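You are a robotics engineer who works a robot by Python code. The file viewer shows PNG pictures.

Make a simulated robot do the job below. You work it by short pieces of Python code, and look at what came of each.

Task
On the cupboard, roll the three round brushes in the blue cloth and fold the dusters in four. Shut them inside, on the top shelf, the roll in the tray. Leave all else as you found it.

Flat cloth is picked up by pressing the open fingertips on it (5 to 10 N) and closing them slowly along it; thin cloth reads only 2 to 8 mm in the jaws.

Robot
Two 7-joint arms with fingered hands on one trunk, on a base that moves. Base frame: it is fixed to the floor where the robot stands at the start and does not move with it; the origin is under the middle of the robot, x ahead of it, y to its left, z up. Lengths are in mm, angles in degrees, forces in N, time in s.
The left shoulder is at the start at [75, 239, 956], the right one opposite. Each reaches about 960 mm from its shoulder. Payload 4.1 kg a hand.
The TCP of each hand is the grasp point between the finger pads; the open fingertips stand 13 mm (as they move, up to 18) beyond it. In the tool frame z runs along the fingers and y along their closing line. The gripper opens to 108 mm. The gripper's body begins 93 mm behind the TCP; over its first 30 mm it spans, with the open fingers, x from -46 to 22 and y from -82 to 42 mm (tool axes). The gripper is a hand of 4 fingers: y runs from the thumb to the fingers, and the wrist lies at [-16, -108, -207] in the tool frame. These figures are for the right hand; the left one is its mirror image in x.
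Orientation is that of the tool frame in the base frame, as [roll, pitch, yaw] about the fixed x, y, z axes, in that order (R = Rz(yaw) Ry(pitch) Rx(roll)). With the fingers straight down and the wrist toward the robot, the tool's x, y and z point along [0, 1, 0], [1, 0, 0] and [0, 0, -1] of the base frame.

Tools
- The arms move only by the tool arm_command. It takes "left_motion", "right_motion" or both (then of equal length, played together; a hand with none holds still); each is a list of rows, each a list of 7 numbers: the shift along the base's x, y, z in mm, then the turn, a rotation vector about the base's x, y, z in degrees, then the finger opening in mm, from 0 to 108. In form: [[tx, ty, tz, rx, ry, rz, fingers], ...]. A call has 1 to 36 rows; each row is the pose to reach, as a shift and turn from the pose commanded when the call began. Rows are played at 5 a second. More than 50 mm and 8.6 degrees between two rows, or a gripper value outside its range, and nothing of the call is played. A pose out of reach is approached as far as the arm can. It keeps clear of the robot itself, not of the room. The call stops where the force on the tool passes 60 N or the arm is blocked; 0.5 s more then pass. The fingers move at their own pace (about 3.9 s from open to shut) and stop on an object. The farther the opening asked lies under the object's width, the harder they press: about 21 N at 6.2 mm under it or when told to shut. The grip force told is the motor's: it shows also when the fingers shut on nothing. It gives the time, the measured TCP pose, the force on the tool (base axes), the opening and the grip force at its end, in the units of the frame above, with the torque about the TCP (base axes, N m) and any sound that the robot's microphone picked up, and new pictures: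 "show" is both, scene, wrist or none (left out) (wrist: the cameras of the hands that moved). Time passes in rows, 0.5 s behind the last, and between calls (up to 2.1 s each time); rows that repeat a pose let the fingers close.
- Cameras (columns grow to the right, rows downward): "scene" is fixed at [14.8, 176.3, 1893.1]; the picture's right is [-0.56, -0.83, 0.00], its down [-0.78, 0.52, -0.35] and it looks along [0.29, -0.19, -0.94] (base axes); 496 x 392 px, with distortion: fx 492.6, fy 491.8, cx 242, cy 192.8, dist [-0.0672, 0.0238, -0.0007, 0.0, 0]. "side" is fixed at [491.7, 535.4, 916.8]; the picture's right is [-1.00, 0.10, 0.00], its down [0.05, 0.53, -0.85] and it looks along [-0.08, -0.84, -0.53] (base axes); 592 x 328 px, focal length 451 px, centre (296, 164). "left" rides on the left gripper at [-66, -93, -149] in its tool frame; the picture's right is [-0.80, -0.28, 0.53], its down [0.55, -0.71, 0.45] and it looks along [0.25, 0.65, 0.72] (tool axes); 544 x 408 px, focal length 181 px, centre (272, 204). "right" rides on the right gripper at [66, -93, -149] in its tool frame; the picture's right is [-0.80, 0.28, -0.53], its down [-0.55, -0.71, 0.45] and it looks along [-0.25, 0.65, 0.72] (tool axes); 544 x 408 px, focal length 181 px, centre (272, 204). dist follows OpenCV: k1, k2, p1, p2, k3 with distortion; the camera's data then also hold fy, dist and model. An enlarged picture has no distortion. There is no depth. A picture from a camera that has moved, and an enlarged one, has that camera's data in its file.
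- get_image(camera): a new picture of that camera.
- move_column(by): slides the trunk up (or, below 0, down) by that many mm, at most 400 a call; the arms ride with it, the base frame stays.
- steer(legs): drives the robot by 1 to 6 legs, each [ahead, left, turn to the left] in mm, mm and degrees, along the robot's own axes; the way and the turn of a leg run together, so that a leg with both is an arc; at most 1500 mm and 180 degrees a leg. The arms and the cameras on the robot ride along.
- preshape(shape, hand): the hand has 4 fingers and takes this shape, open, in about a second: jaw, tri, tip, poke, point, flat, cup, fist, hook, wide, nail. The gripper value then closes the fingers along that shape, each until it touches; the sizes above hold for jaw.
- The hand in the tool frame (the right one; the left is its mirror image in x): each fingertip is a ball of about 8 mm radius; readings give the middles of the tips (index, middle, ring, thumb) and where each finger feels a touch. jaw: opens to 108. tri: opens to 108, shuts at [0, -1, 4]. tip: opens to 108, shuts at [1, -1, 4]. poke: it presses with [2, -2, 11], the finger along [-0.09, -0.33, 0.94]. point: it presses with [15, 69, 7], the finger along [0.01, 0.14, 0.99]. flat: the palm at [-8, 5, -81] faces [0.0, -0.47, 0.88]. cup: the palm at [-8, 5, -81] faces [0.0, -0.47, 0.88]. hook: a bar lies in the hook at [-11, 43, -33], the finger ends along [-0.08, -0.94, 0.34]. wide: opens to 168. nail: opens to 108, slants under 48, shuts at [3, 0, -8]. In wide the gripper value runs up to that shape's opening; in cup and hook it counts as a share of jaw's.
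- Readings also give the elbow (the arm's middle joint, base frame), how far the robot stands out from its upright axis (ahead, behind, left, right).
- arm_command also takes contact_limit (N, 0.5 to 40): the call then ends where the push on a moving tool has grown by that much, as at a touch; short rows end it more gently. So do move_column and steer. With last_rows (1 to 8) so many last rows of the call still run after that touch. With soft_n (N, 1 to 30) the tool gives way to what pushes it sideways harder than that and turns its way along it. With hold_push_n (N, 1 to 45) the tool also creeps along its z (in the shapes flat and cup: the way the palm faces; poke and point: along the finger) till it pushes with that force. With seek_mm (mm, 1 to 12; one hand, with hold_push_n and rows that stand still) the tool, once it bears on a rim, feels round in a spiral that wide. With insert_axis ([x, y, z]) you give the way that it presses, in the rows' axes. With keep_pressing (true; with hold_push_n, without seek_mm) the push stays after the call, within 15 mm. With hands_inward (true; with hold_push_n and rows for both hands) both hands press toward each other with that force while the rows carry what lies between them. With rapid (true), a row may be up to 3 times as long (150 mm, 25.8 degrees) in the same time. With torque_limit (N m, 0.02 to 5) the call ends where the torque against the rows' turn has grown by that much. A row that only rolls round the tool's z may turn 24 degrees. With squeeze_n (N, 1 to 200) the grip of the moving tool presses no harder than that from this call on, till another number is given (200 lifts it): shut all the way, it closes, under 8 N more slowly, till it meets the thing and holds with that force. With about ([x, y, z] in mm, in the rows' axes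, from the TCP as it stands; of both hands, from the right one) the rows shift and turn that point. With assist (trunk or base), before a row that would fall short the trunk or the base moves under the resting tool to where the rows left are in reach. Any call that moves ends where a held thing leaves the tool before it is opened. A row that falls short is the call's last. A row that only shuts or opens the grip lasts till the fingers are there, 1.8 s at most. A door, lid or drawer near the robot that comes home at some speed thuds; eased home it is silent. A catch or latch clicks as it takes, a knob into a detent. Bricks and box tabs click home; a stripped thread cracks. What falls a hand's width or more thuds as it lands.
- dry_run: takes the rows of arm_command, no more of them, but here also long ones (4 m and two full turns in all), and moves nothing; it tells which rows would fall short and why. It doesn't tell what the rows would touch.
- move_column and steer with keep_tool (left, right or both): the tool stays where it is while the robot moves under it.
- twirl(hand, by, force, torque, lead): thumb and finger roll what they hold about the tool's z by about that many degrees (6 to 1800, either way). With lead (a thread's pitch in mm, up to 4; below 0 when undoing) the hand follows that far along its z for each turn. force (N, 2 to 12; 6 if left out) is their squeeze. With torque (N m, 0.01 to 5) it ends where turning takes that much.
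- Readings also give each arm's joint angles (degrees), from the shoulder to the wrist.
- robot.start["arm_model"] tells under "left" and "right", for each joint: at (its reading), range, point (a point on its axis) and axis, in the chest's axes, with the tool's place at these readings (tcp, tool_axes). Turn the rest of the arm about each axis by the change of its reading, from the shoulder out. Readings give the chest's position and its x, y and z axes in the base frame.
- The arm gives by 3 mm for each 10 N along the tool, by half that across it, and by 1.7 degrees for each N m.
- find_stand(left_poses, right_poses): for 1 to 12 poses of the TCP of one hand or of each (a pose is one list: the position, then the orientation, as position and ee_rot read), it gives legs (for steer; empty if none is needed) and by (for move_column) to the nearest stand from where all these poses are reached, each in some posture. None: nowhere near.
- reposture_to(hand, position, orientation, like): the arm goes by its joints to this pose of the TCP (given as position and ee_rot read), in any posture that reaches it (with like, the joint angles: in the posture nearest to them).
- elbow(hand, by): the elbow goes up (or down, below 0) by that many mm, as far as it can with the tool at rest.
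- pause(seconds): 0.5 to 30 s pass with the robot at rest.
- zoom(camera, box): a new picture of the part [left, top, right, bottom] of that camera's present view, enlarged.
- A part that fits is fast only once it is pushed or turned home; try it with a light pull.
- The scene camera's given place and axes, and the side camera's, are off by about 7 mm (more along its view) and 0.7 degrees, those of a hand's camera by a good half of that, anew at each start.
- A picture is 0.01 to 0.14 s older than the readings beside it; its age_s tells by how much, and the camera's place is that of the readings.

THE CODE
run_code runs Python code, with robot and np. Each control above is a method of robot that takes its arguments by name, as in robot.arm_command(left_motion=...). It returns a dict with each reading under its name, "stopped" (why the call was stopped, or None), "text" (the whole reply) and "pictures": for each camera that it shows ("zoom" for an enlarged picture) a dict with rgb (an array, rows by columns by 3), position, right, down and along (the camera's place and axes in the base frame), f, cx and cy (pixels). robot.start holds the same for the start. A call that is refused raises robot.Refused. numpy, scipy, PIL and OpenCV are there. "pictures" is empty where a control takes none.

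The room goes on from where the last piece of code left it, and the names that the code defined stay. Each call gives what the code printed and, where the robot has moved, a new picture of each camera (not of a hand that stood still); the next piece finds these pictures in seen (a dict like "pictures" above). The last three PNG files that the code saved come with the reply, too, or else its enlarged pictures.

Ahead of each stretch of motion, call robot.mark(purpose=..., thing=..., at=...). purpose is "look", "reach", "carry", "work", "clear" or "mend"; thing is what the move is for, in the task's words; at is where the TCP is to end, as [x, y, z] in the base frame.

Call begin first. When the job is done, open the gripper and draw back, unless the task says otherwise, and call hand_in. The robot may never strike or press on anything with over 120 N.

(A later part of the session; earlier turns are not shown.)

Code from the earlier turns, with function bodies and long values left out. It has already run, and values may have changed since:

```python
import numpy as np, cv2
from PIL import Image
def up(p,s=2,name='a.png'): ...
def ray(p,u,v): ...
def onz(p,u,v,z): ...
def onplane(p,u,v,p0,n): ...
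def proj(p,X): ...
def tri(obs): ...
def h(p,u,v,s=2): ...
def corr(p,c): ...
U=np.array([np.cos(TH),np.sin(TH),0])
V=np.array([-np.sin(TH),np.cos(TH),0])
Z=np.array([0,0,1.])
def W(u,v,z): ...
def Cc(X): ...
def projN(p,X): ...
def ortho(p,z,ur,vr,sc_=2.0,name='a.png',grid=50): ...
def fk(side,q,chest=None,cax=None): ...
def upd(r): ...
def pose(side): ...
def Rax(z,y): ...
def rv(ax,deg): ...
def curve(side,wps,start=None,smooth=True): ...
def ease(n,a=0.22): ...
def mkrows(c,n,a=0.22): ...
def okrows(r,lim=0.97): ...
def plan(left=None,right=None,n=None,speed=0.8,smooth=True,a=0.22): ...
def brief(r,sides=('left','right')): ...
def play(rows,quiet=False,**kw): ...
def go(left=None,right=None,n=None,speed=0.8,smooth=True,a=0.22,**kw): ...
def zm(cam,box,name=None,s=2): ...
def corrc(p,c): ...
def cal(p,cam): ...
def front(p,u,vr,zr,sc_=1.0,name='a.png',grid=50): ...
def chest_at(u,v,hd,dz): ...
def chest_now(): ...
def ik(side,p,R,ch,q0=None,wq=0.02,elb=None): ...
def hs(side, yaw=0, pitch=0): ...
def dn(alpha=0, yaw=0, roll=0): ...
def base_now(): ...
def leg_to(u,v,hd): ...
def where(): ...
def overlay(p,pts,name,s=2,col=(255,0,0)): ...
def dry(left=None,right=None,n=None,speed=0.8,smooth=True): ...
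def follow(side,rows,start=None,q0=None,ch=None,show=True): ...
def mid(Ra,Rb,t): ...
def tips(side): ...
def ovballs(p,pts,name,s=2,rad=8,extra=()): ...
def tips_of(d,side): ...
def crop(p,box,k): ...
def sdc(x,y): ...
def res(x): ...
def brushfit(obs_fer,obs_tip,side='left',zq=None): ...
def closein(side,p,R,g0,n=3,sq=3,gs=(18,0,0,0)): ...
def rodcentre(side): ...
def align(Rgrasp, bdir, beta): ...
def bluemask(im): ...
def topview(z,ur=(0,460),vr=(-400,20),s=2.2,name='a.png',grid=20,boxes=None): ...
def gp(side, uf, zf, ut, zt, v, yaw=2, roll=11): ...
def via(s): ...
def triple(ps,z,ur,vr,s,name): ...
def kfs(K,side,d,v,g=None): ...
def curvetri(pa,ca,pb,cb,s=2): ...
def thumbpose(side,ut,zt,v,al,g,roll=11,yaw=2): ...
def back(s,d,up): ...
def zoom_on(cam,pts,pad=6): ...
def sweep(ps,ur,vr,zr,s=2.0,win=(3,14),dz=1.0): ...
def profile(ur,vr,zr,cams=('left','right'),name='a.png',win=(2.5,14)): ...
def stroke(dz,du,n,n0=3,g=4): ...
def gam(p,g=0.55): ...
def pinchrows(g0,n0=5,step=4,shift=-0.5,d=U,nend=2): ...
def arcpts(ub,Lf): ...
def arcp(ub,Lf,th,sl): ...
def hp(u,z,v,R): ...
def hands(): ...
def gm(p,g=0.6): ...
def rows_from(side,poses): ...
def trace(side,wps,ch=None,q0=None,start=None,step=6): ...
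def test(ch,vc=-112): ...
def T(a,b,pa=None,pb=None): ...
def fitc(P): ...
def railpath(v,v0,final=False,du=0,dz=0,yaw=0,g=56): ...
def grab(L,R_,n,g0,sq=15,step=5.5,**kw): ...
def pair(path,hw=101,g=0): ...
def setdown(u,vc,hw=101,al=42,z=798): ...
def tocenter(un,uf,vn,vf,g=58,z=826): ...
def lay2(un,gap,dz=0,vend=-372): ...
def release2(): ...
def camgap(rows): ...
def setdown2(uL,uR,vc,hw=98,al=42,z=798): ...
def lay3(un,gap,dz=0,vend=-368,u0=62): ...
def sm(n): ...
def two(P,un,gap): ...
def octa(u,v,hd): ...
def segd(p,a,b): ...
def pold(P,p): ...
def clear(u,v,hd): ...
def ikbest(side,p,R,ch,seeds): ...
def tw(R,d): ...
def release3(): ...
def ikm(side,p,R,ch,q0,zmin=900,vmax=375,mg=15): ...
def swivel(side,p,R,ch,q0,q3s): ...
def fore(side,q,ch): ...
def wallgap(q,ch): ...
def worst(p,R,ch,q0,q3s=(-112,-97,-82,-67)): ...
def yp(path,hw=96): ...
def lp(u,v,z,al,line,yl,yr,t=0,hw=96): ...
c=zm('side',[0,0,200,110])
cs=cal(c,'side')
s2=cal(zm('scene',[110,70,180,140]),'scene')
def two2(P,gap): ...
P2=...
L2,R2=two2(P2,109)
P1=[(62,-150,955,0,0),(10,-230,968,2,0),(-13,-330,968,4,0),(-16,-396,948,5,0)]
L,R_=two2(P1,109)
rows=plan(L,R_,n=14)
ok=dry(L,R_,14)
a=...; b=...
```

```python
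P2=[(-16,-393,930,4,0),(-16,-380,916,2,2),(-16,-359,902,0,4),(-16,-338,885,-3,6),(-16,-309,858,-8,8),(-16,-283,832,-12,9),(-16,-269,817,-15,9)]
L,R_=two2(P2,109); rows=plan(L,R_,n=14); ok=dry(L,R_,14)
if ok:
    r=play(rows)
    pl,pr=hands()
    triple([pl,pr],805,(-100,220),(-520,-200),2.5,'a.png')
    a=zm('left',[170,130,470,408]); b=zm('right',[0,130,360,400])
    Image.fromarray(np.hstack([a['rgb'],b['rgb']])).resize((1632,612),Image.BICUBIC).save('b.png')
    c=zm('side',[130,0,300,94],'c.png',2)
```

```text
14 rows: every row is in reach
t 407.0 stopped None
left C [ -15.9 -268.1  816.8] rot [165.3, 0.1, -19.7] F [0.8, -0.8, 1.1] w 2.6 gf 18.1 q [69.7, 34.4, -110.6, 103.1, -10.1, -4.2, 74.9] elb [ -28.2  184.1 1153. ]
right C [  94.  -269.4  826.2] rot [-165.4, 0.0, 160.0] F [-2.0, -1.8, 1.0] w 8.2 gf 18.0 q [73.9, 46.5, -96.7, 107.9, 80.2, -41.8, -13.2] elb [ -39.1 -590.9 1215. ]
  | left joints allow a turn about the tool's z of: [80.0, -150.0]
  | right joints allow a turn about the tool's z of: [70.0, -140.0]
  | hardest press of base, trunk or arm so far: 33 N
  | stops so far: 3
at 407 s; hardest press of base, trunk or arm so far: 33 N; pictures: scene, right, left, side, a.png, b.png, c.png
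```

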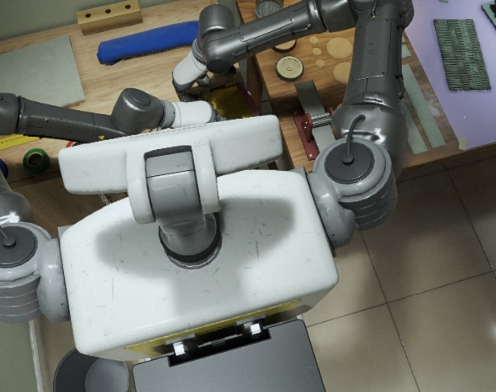

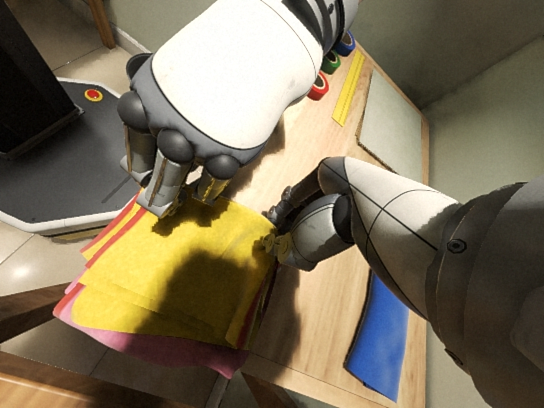

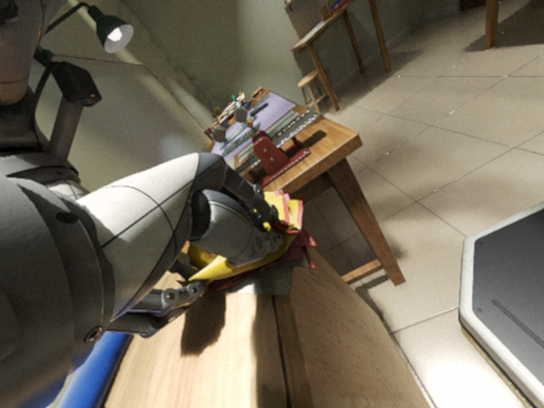

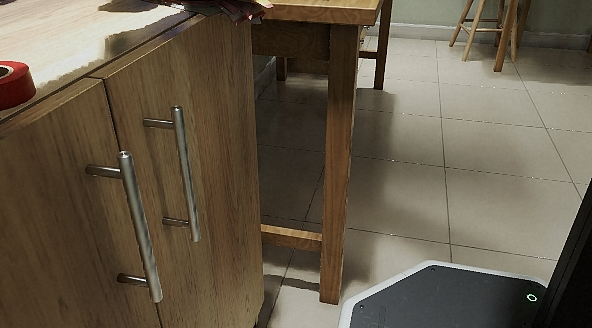

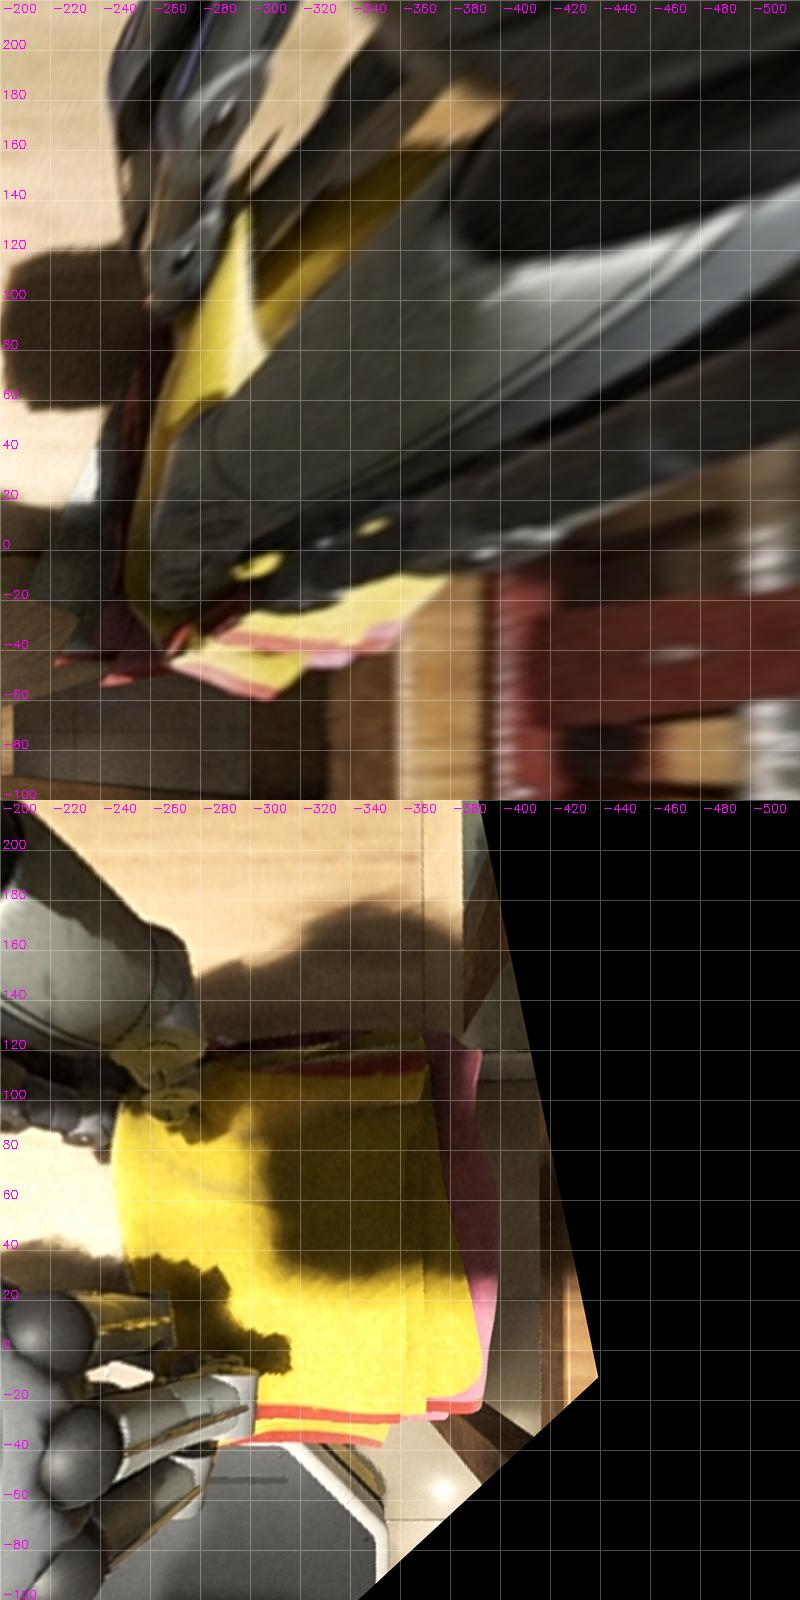

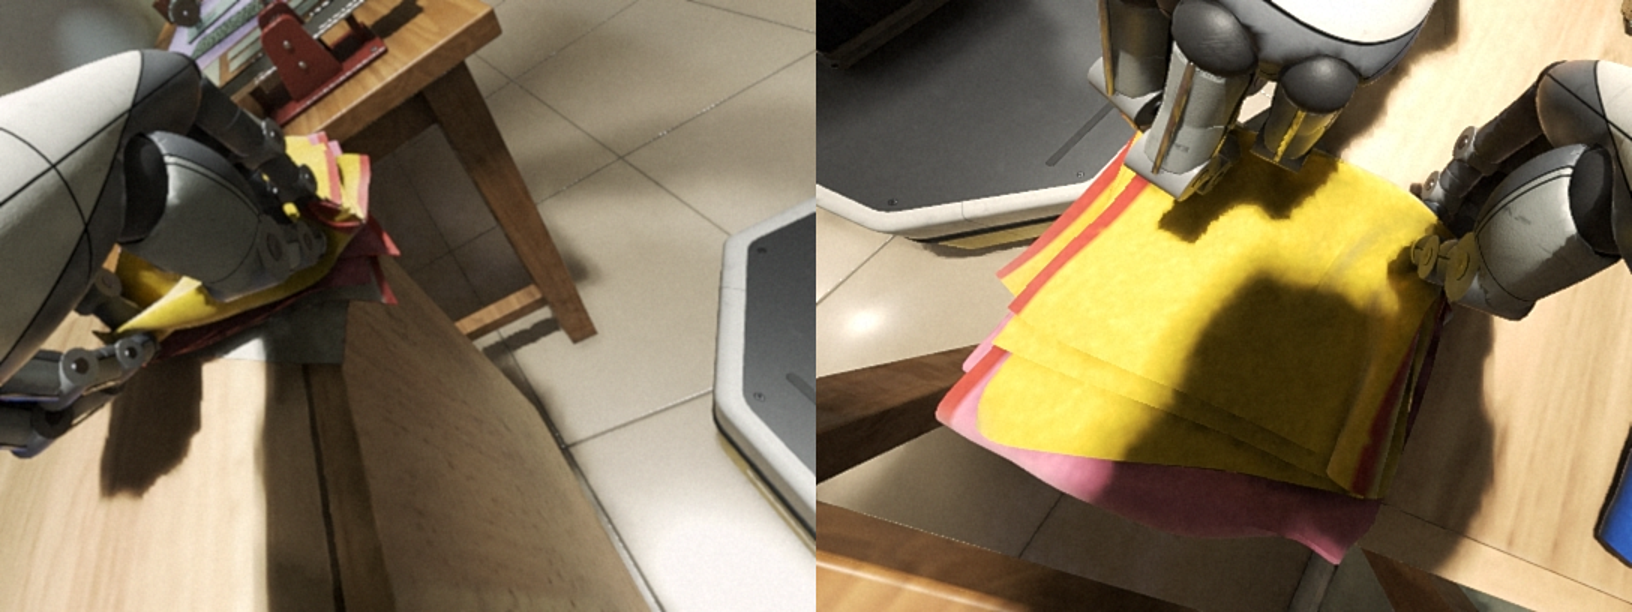

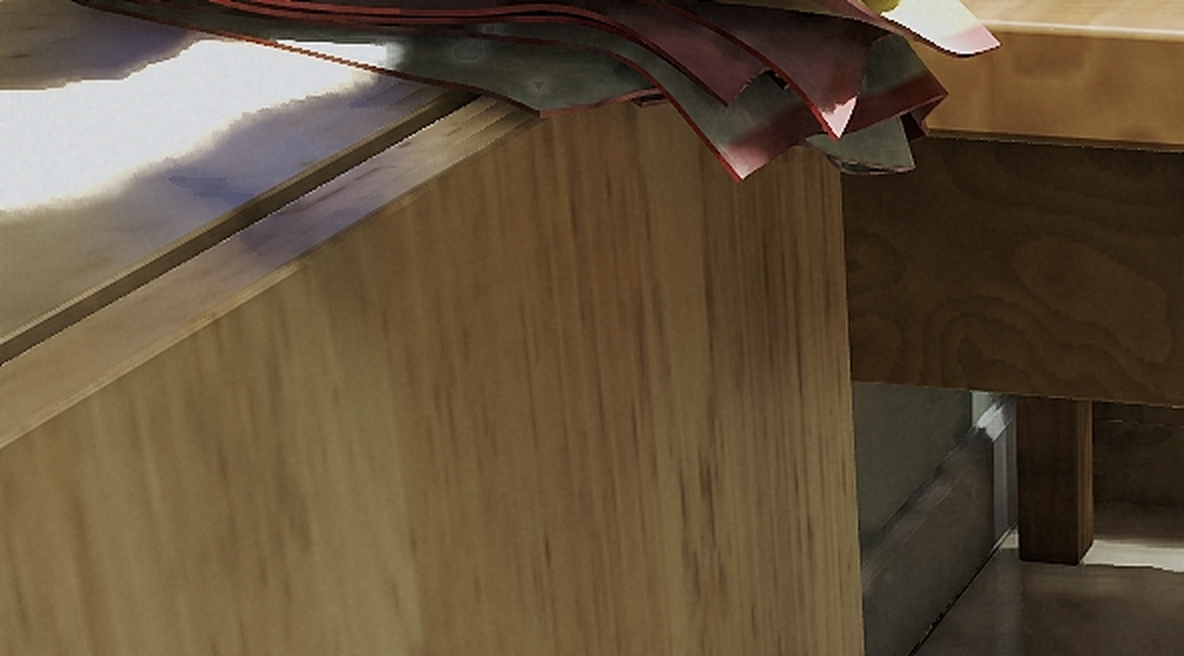

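```python
seq=((0,0,6),(3,0,12),(8,0,18),(16,1,24),(24,3,30),(31,11,34),(33,30,38),(30,52,40))
rows=np.array([np.r_[V*dv+Z*dz,0,0,0,g] for dv,dz,g in seq])
robot.mark(purpose='clear',thing='yellow duster',at=W(-16,-239,869).tolist())
r=play({'left':rows,'right':rows})
pl,pr=hands()
triple([pl,pr],805,(-100,220),(-480,-160),2.5,'a.png')
a=zm('left',[170,130,470,408]); b=zm('right',[0,130,360,400])
Image.fromarray(np.hstack([a['rgb'],b['rgb']])).resize((1632,612),Image.BICUBIC).save('b.png')
c=zm('side',[170,0,290,66],'c.png',2)
```

```text
t 409.9 stopped None
left C [ -15.6 -239.5  868.6] rot [165.2, 0.1, -19.7] F [0.0, -1.0, 1.4] w 38.6 gf 0.1 q [75.7, 41.1, -112.0, 111.2, -8.6, -4.1, 76.4] elb [ -27.1  213.2 1204. ]
right C [  93.7 -239.   877.8] rot [-165.4, 0.0, 160.0] F [-0.2, -1.5, 0.8] w 37.0 gf 0.1 q [79.2, 46.0, -94.6, 110.9, 83.4, -45.1, -9.3] elb [ -29.  -577.7 1245. ]
  | left joints allow a turn about the tool's z of: [80.0, -140.0]
  | right joints allow a turn about the tool's z of: [70.0, -140.0]
  | hardest press of base, trunk or arm so far: 33 N
  | stops so far: 3
at 410 s; hardest press of base, trunk or arm so far: 33 N; pictures: scene, right, left, side, a.png, b.png, c.png
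```

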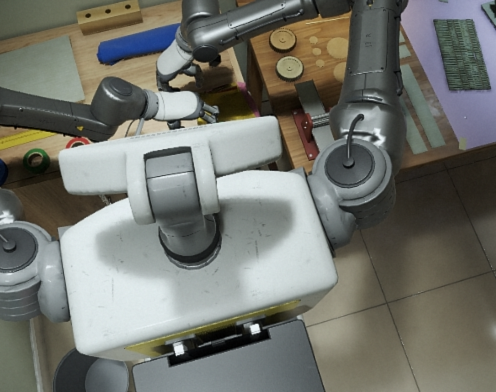

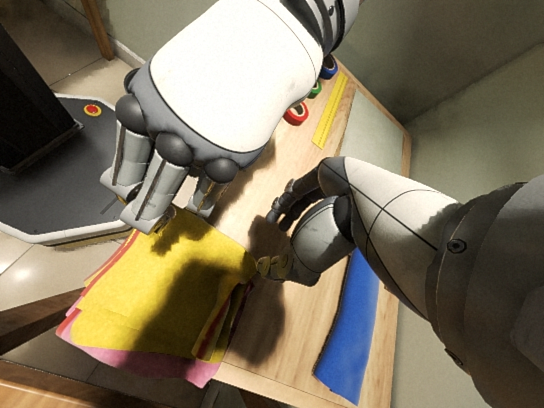

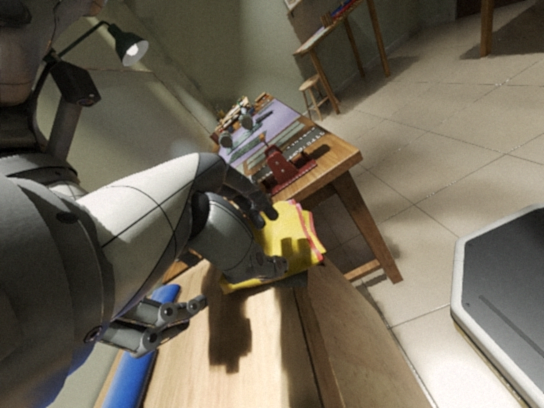

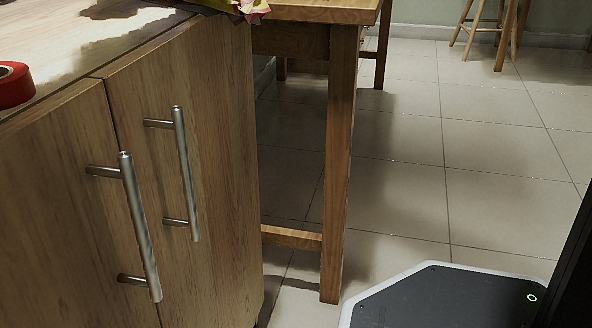

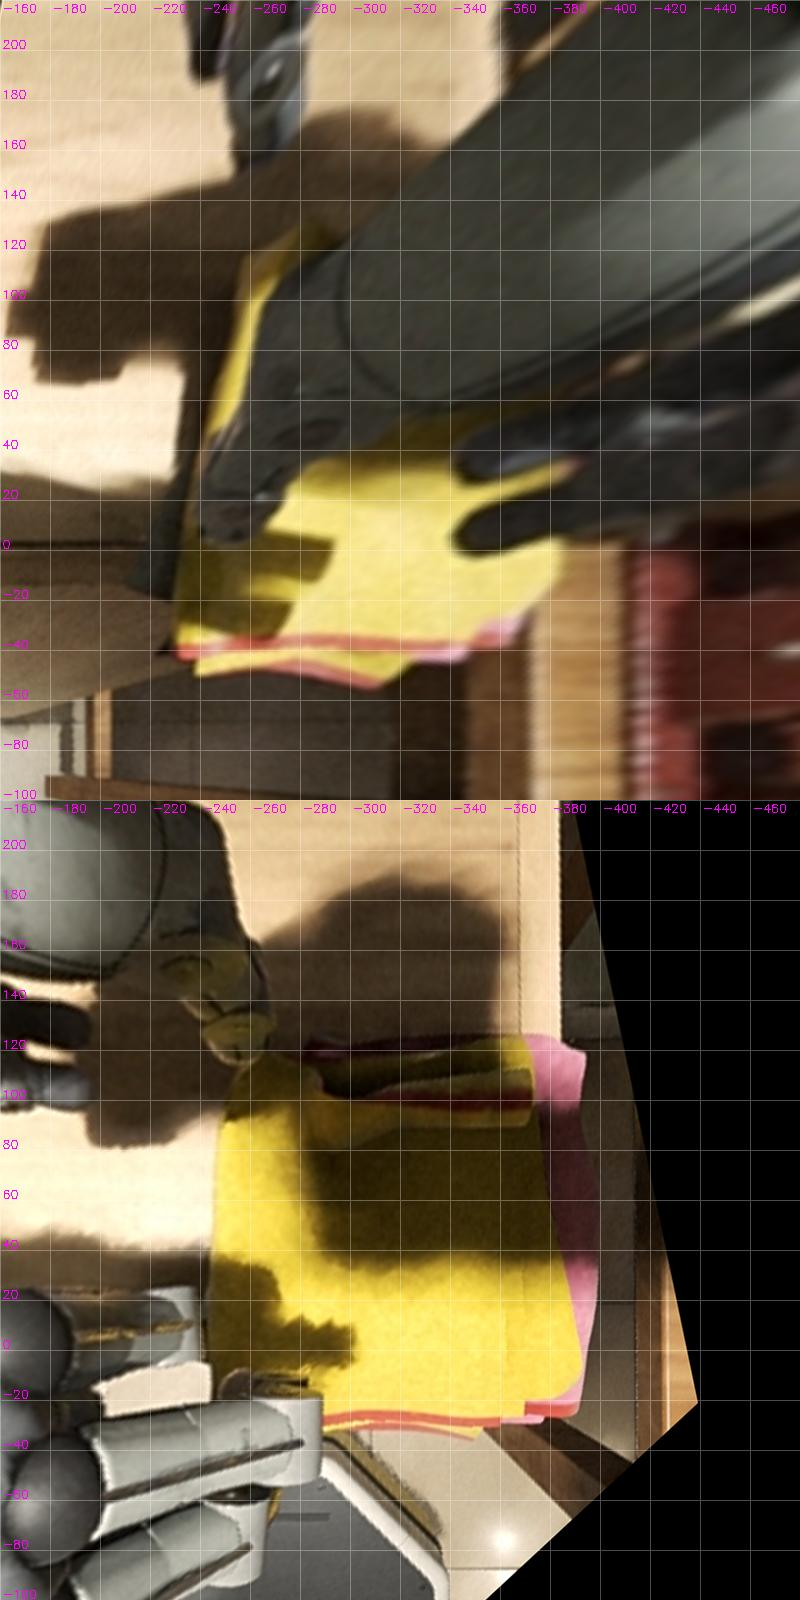

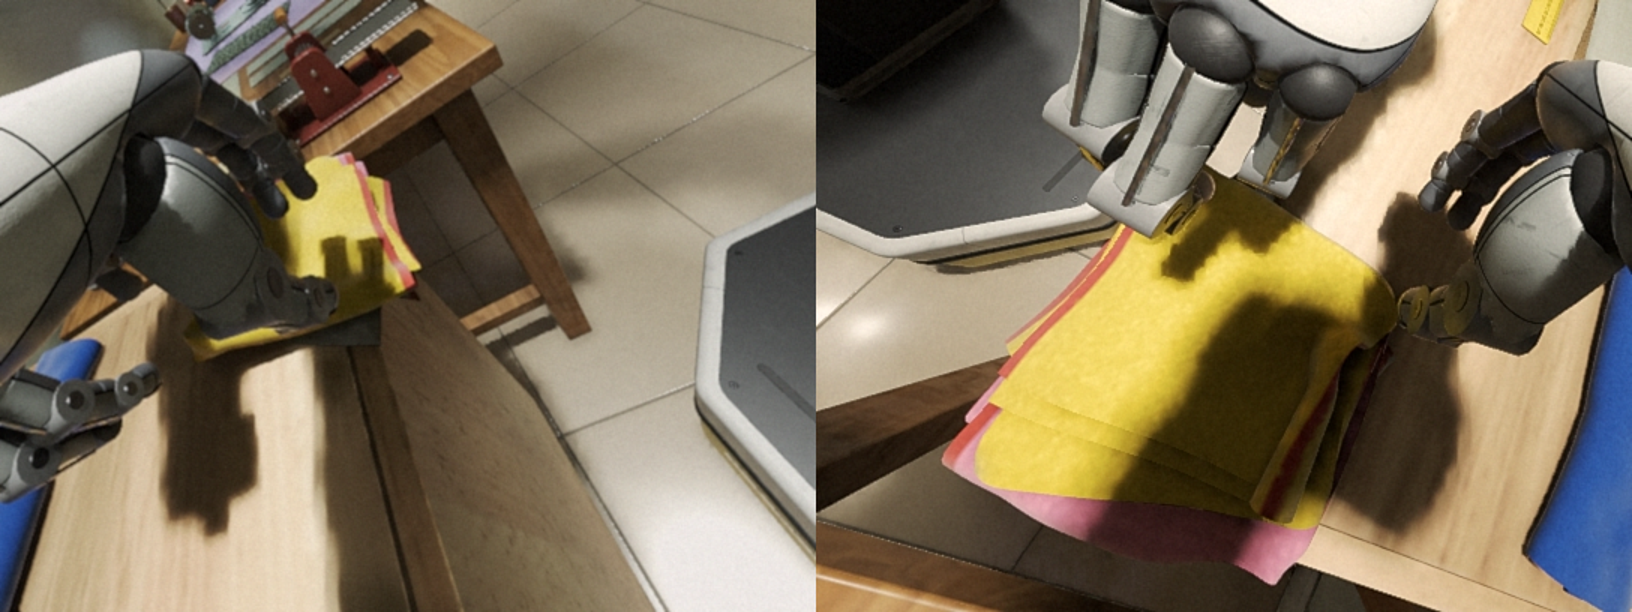

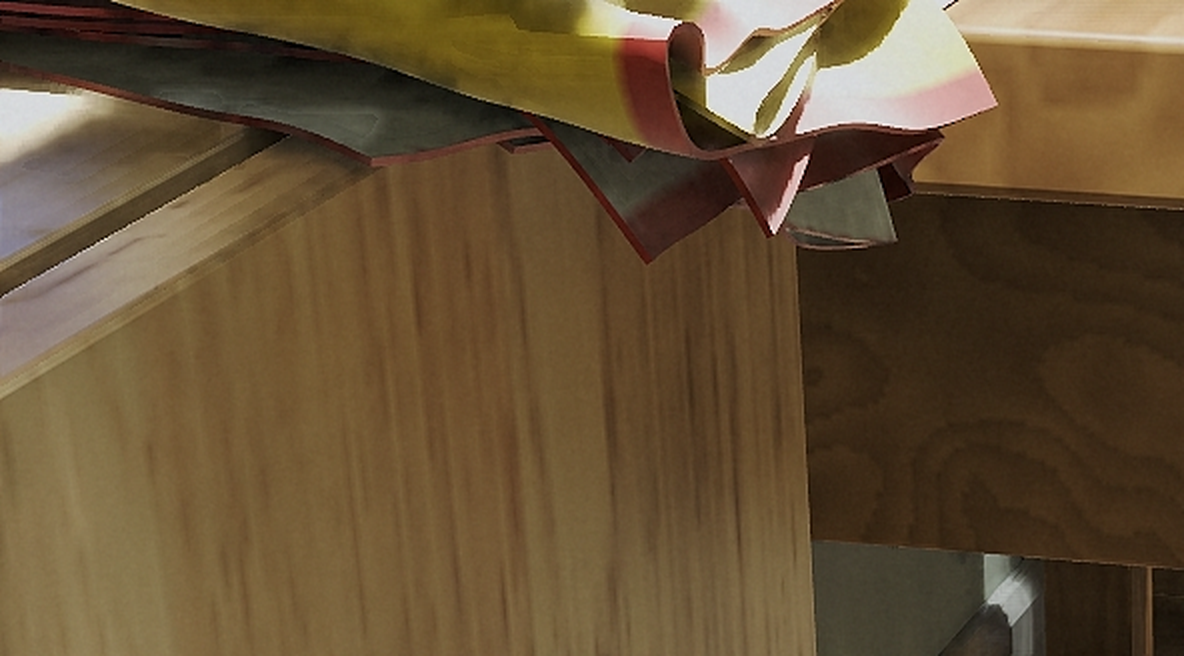

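```python
for yaw in (-10,-25):
    L=[(W(-55,-225,890),dn(14,-62,0),50),(W(-105,-235,880),dn(32,-35,0),66),(W(-120,-270,830),dn(58,yaw-5,0),84),(W(-100,-300,780),dn(78,yaw,0),96)]
    R_=[(W(100,-270,885),dn(-7,80,0),28),(W(85,-310,870),dn(0,65,0),16),(W(62,-322,850),dn(0,55,0),8)]
    rows=plan(L,R_,n=20); print(camgap(rows)); dry(L,R_,20)
    o=follow('left',rows['left']); o=follow('right',rows['right'])
```

```text
[ 29.  34.  44.  56.  69.  84.  92. 101. 109. 118. 125. 131. 136. 139.
 141. 142. 143. 145. 146. 147.]
20 rows: every row is in reach
   [  75.   42. -112.  113.   -9.   -7.   77.] 0.0 0.0 [ -25.  218. 1201.] [ -10.  -79. 1044.]
   [  72.   44. -111.  126.   -9.  -31.   84.] 0.0 0.0 [ -36.  235. 1190.] [ -75.  -74. 1061.]
   [  61.   40. -110.  133.  -20.  -60.   91.] 0.0 0.0 [ -58.  231. 1115.] [-163.  -81. 1047.]
   [  46.   30. -111.  131.  -39.  -83.   94.] 0.0 0.0 [-111.  200. 1010.] [-252. -102. 1004.]
   [  36.   20. -113.  115.  -59.  -96.   99.] 0.0 0.0 [-164.  150.  943.] [-317. -145.  925.]
   [  30.   10. -114.   89.  -72. -105.  110.] 0.0 0.0 [-206.   87.  907.] [-340. -204.  820.]
   [  27.    1. -114.   64.  -78. -109.  122.] 0.0 0.0 [-233.   32.  896.] [-323. -240.  729.]
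   [  26.   -1. -114.   60.  -79. -110.  124.] 0.0 0.0 [-237.   23.  895.] [-319. -245.  717.]
   [ 79.  46. -94. 111.  83. -45.  -9.] 0.0 0.0 [ -26. -581. 1243.] [ 110. -296. 1106.]
   [ 77.  50. -93. 113.  82. -42.  -7.] 0.0 0.0 [ -39. -605. 1241.] [ 108. -324. 1107.]
   [ 74.  54. -92. 115.  78. -37.  -2.] 0.0 0.0 [ -57. -632. 1236.] [ 101. -356. 1103.]
   [ 70.  58. -91. 117.  70. -35.   6.] 0.0 0.0 [ -78. -658. 1224.] [  85. -384. 1095.]
   [ 64.  62. -88. 120.  60. -33.  15.] 0.0 0.0 [-105. -683. 1204.] [  63. -409. 1082.]
   [ 56.  63. -84. 122.  48. -35.  25.] 0.0 0.0 [-129. -698. 1177.] [  37. -418. 1069.]
   [ 51.  63. -81. 124.  40. -38.  33.] 0.0 0.0 [-146. -705. 1156.] [  16. -420. 1058.]
   [ 50.  63. -81. 124.  39. -39.  34.] 0.0 0.0 [-148. -706. 1153.] [  13. -420. 1057.]
[ 29.  34.  43.  54.  67.  81.  90.  97. 105. 113. 120. 128. 134. 139.
 142. 144. 145. 147. 148. 149.]
20 rows: every row is in reach
   [  75.   42. -112.  113.   -9.   -7.   77.] 0.0 0.0 [ -25.  218. 1201.] [  -9.  -80. 1044.]
   [  73.   44. -111.  125.   -9.  -29.   83.] 0.0 0.0 [ -35.  235. 1191.] [ -71.  -73. 1060.]
   [  63.   40. -110.  133.  -17.  -57.   90.] 0.0 0.0 [ -53.  232. 1127.] [-152.  -80. 1051.]
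   [  48.   32. -110.  132.  -36.  -80.   94.] 0.0 0.0 [-101.  207. 1026.] [-239.  -97. 1012.]
   [  40.   25. -115.  118.  -59.  -87.  102.] 0.0 0.0 [-144.  176.  967.] [-297. -117.  930.]
   [  35.   16. -117.   93.  -76.  -93.  117.] 0.0 0.0 [-174.  126.  931.] [-314. -151.  814.]
   [  31.    8. -116.   70.  -84. -100.  128.] 0.0 0.0 [-200.   73.  910.] [-300. -186.  728.]
   [  31.    6. -116.   67.  -84. -101.  130.] 0.0 0.0 [-204.   65.  907.] [-297. -190.  717.]
   [ 79.  46. -94. 111.  83. -45.  -9.] 0.0 0.0 [ -26. -581. 1243.] [ 110. -296. 1106.]
   [ 77.  50. -93. 113.  82. -42.  -7.] 0.0 0.0 [ -39. -605. 1241.] [ 108. -324. 1107.]
   [ 74.  54. -92. 115.  78. -37.  -2.] 0.0 0.0 [ -57. -632. 1236.] [ 101. -356. 1103.]
   [ 70.  58. -91. 117.  70. -35.   6.] 0.0 0.0 [ -78. -658. 1224.] [  85. -384. 1095.]
   [ 64.  62. -88. 120.  60. -33.  15.] 0.0 0.0 [-105. -683. 1204.] [  63. -409. 1082.]
   [ 56.  63. -84. 122.  48. -35.  25.] 0.0 0.0 [-129. -698. 1177.] [  37. -418. 1069.]
   [ 51.  63. -81. 124.  40. -38.  33.] 0.0 0.0 [-146. -705. 1156.] [  16. -420. 1058.]
   [ 50.  63. -81. 124.  39. -39.  34.] 0.0 0.0 [-148. -706. 1153.] [  13. -420. 1057.]
at 410 s; hardest press of base, trunk or arm so far: 33 N; pictures: scene, side
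```

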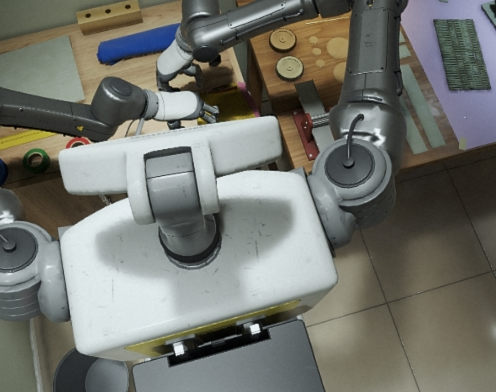

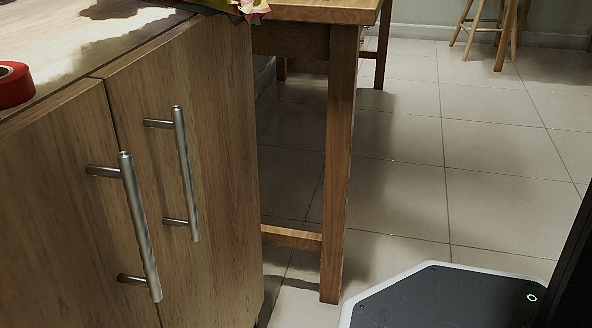

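```python
yaw=-20
L=[(W(-55,-225,890),dn(14,-62,0),50),(W(-103,-235,880),dn(32,-37,0),66),(W(-118,-268,830),dn(57,yaw-5,0),84),(W(-98,-296,780),dn(76,yaw,0),96)]
R_=[(W(98,-270,885),dn(-7,80,0),28),(W(80,-310,872),dn(0,65,0),18),(W(52,-325,846),dn(0,55,0),12)]
rows=plan(L,R_,n=20); ok=dry(L,R_,20)
if ok:
    robot.mark(purpose='reach',thing='the stack of folded dusters',at=W(-21,-322,780).tolist())
    r=play(rows)
    pl,pr=hands()
    a=zm('left',[200,100,460,360],'a.png',2.5)
    front(pl,-25,(-440,-180),(700,860),4,'b.png',20)
    triple([pr],812,(-100,220),(-480,-160),2.5,'c.png')
```

```text
20 rows: every row is in reach
t 415.0 stopped None
left C [ -97.7 -296.   780.6] rot [104.0, 0.0, 50.1] F [-3.1, 2.2, 2.4] w 97.0 gf 0.1 q [24.8, 7.5, -107.6, 67.8, -89.3, -96.6, 126.0] elb [-239.    75.9  894. ]
right C [  51.4 -325.9  846.4] rot [-179.9, -0.4, 125.5] F [0.3, -0.3, 2.8] w 12.2 gf 0.1 q [50.3, 63.8, -82.8, 125.1, 38.1, -37.6, 34.6] elb [-154.7 -709.3 1158. ]
  | left joints allow a turn about the tool's z of: [200.0, -60.0]
  | right joints allow a turn about the tool's z of: [90.0, -20.0]
  | hardest press of base, trunk or arm so far: 33 N
  | stops so far: 3
at 415 s; hardest press of base, trunk or arm so far: 33 N; pictures: scene, right, left, side, a.png, b.png, c.png
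```

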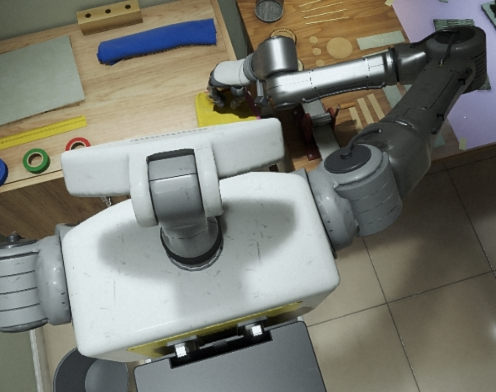

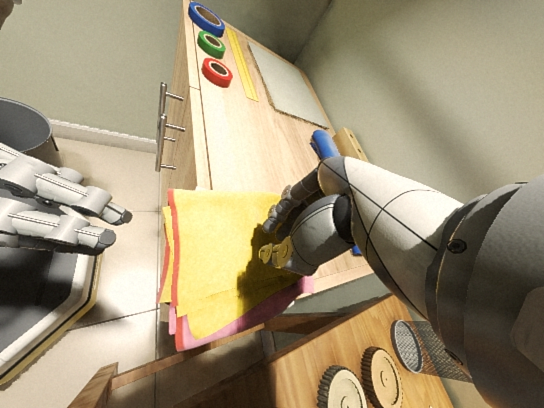

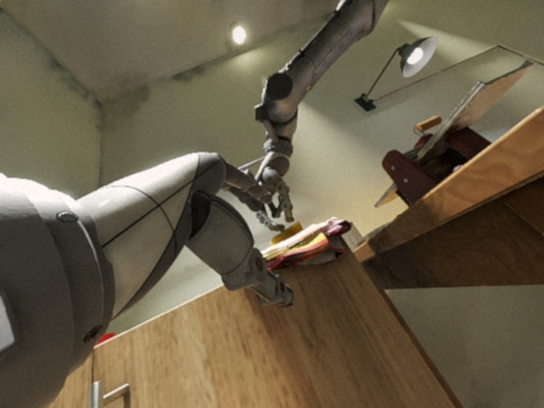

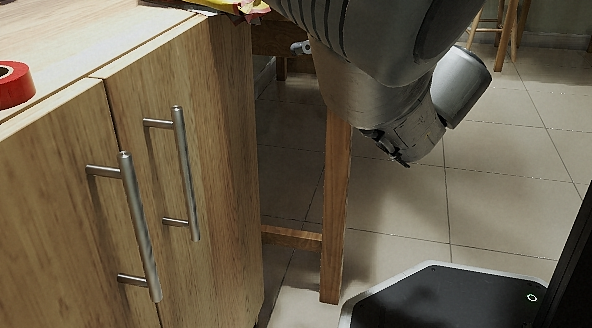

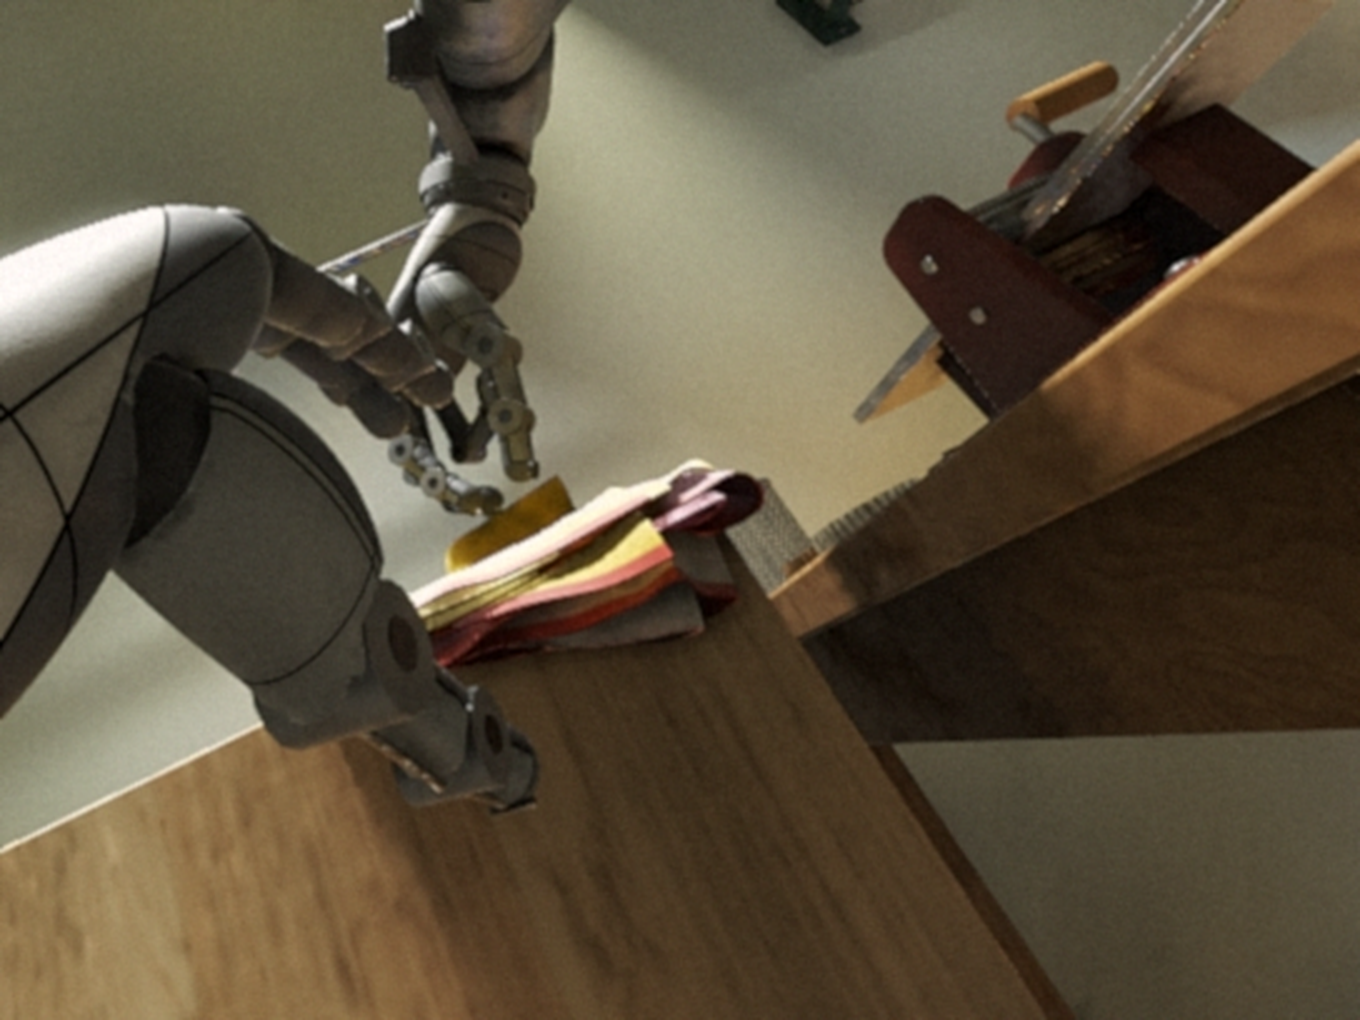

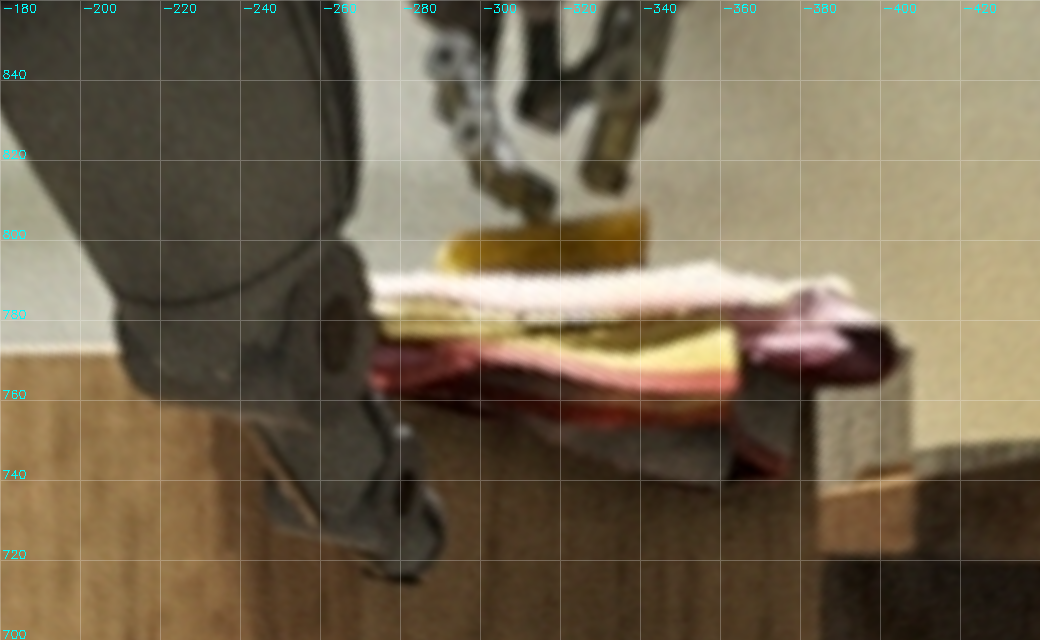

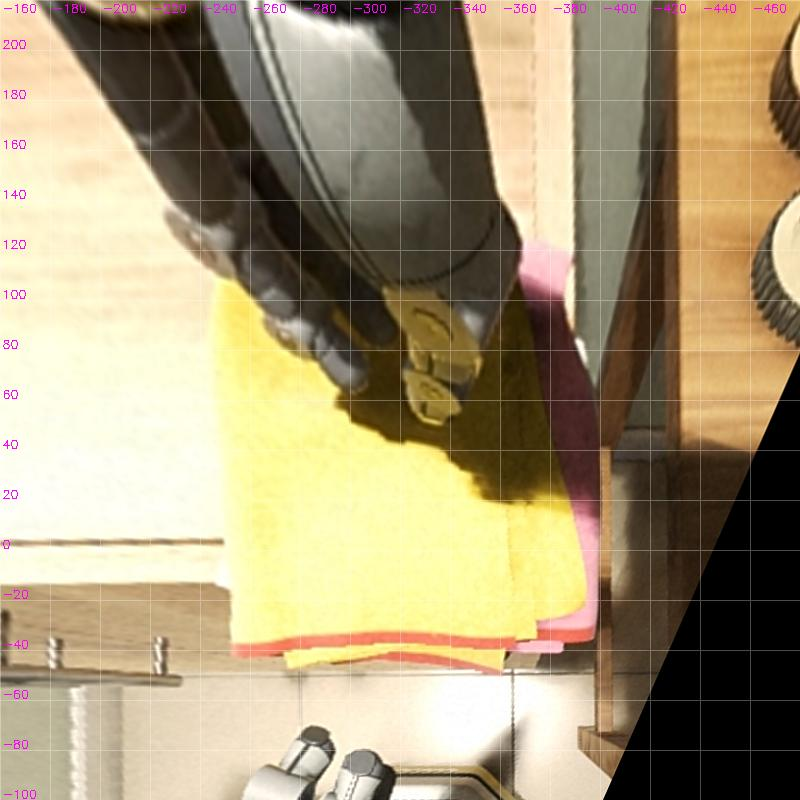

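```python
robot.mark(purpose='work',thing='the stack of dusters, slide its edge out over the door',at=W(30,-325,806).tolist())
zs=[-10,-19,-26,-31,-34,-36,-38,-40,-42,-44,-46]
r=play({'right':np.array([np.r_[0,0,z,0,0,0,12] for z in zs])},contact_limit=5)
z=r['right_position'][2]
if r['stopped'] and z<818:
    r=play({'right':np.array([np.r_[-U*22*s,0,0,0,12] for s in sm(5)])})
pl,pr=hands()
a=zm('left',[230,180,380,330],'a.png',2.2)
front(pl,-45,(-440,-180),(700,860),4,'b.png',20)
triple([pr],806,(-100,220),(-480,-160),2.5,'c.png')
```

```text
t 418.1 stopped None
right C [  51.7 -325.5  802.3] rot [-179.9, -0.3, 125.5] F [0.9, -2.2, 3.3] w 13.2 gf 0.1 q [45.9, 60.4, -83.0, 119.9, 34.3, -35.2, 33.5] elb [-160.  -700.6 1126. ]
  | right joints allow a turn about the tool's z of: [100.0, -20.0]
  | hardest press of base, trunk or arm so far: 33 N
  | stops so far: 3
at 418 s; hardest press of base, trunk or arm so far: 33 N; pictures: scene, right, side, a.png, b.png, c.png
```

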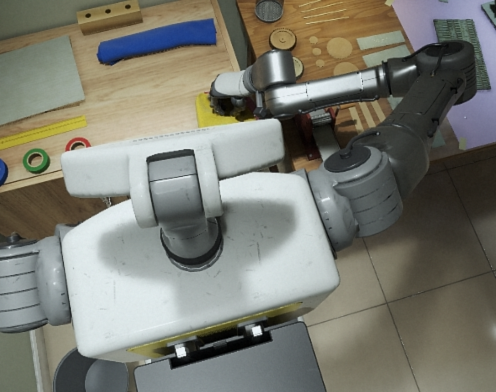

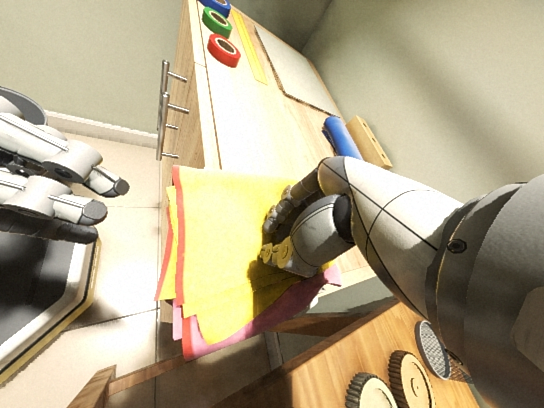

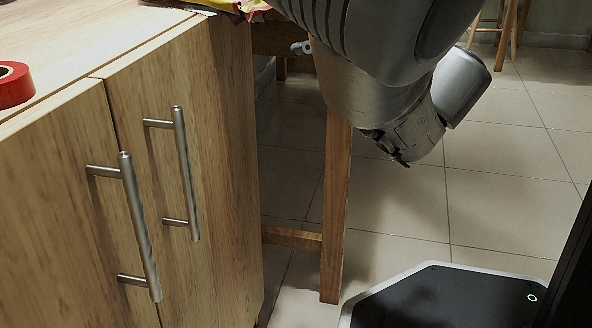

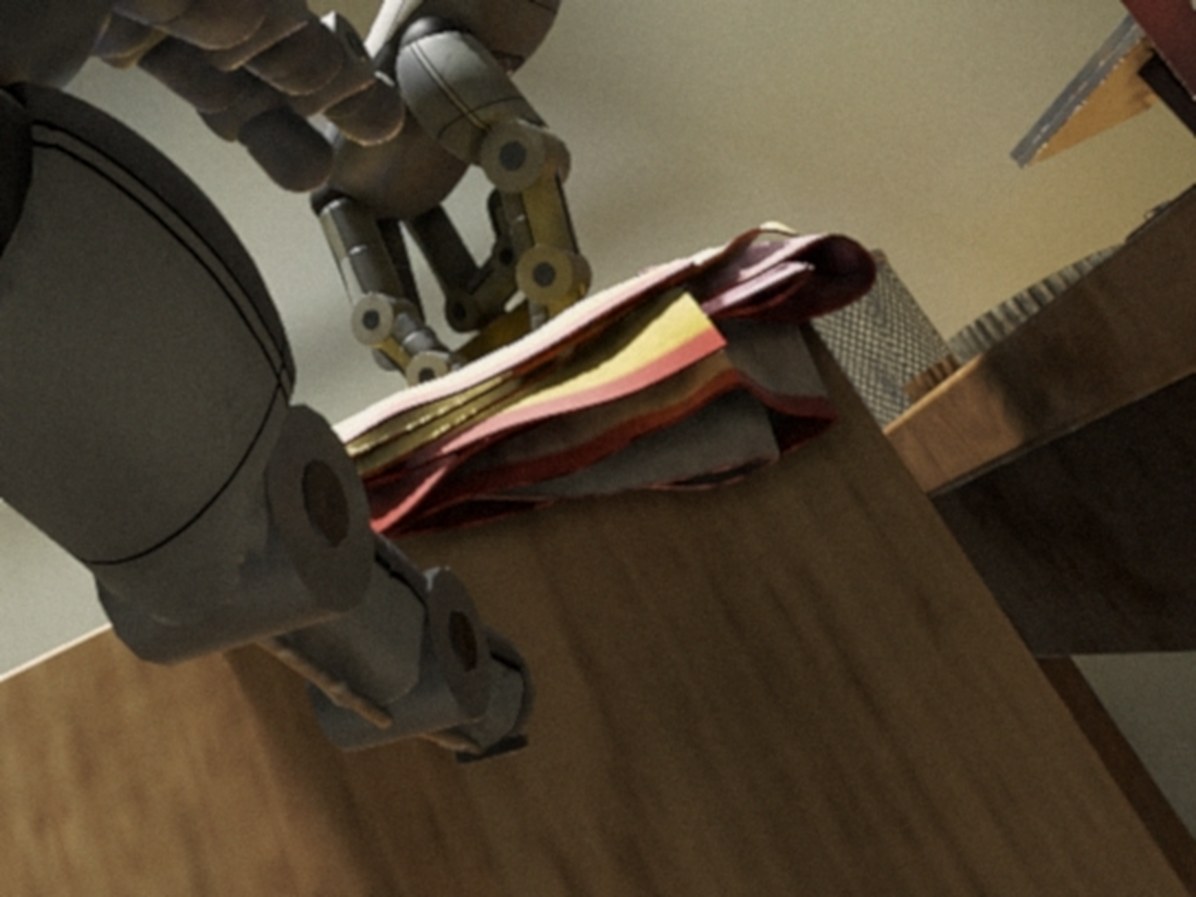

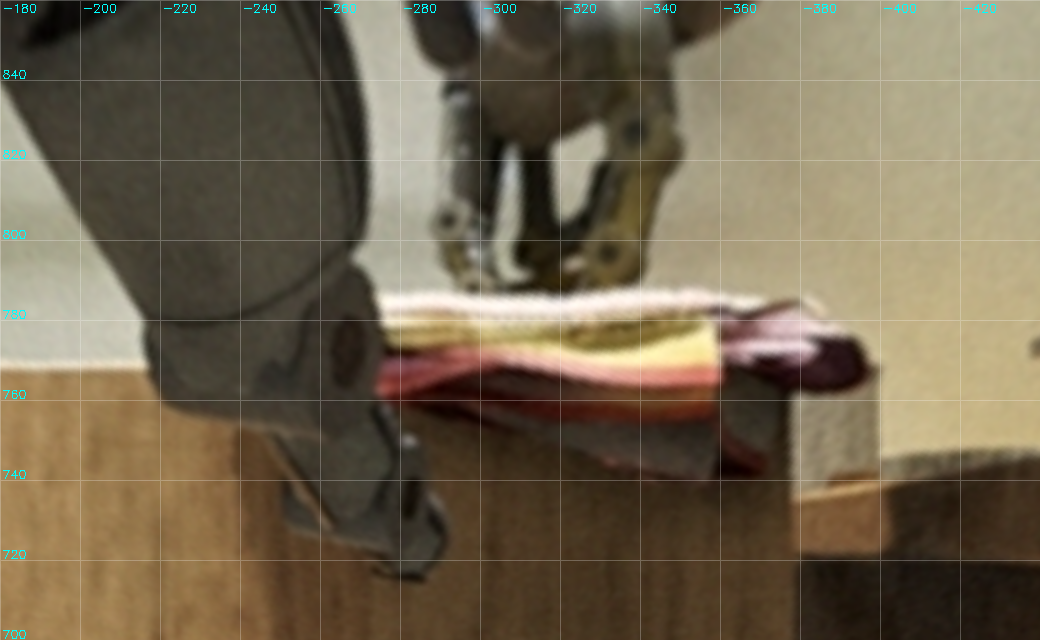

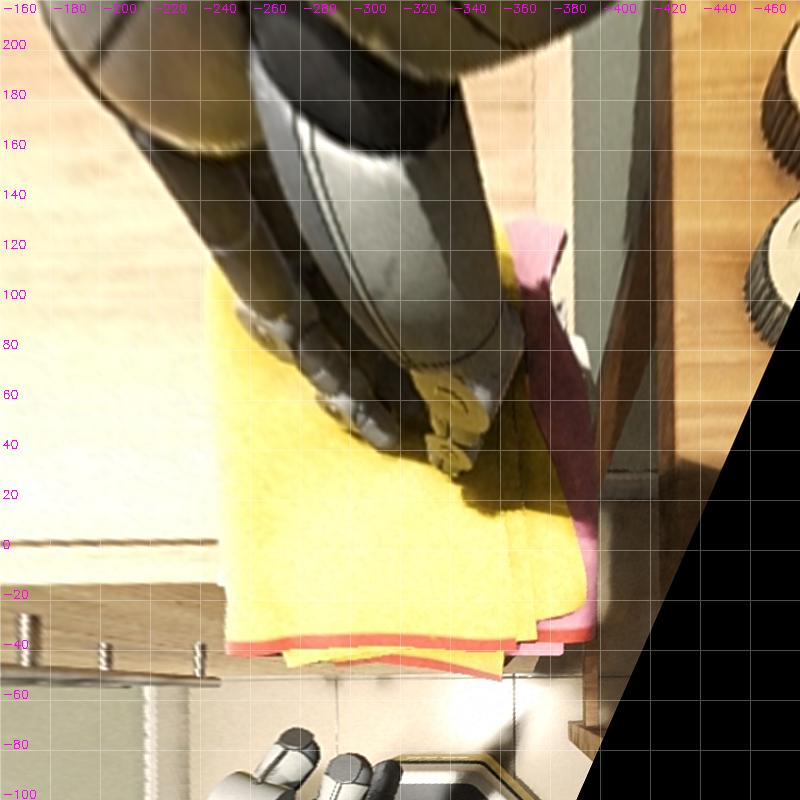

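```python
r=play({'right':np.array([np.r_[-U*22*s-Z*0.7,0,0,0,12] for s in sm(5)])})
pl,pr=hands()
a=zm('left',[230,180,380,330],'a.png',2.2)
front(pl,-45,(-440,-180),(700,860),4,'b.png',20)
c=zm('side',[180,0,320,78],'c.png',2)
```

```text
t 419.9 stopped None
right C [  31.1 -325.4  802.2] rot [180.0, -0.2, 125.5] F [1.6, -0.4, 4.6] w 13.2 gf 0.1 q [43.1, 61.2, -82.1, 122.8, 30.7, -36.8, 35.2] elb [-172.5 -707.2 1120. ]
  | right joints allow a turn about the tool's z of: [120.0, -30.0]
  | hardest press of base, trunk or arm so far: 33 N
  | stops so far: 3
at 420 s; hardest press of base, trunk or arm so far: 33 N; pictures: scene, right, side, a.png, b.png, c.png
```

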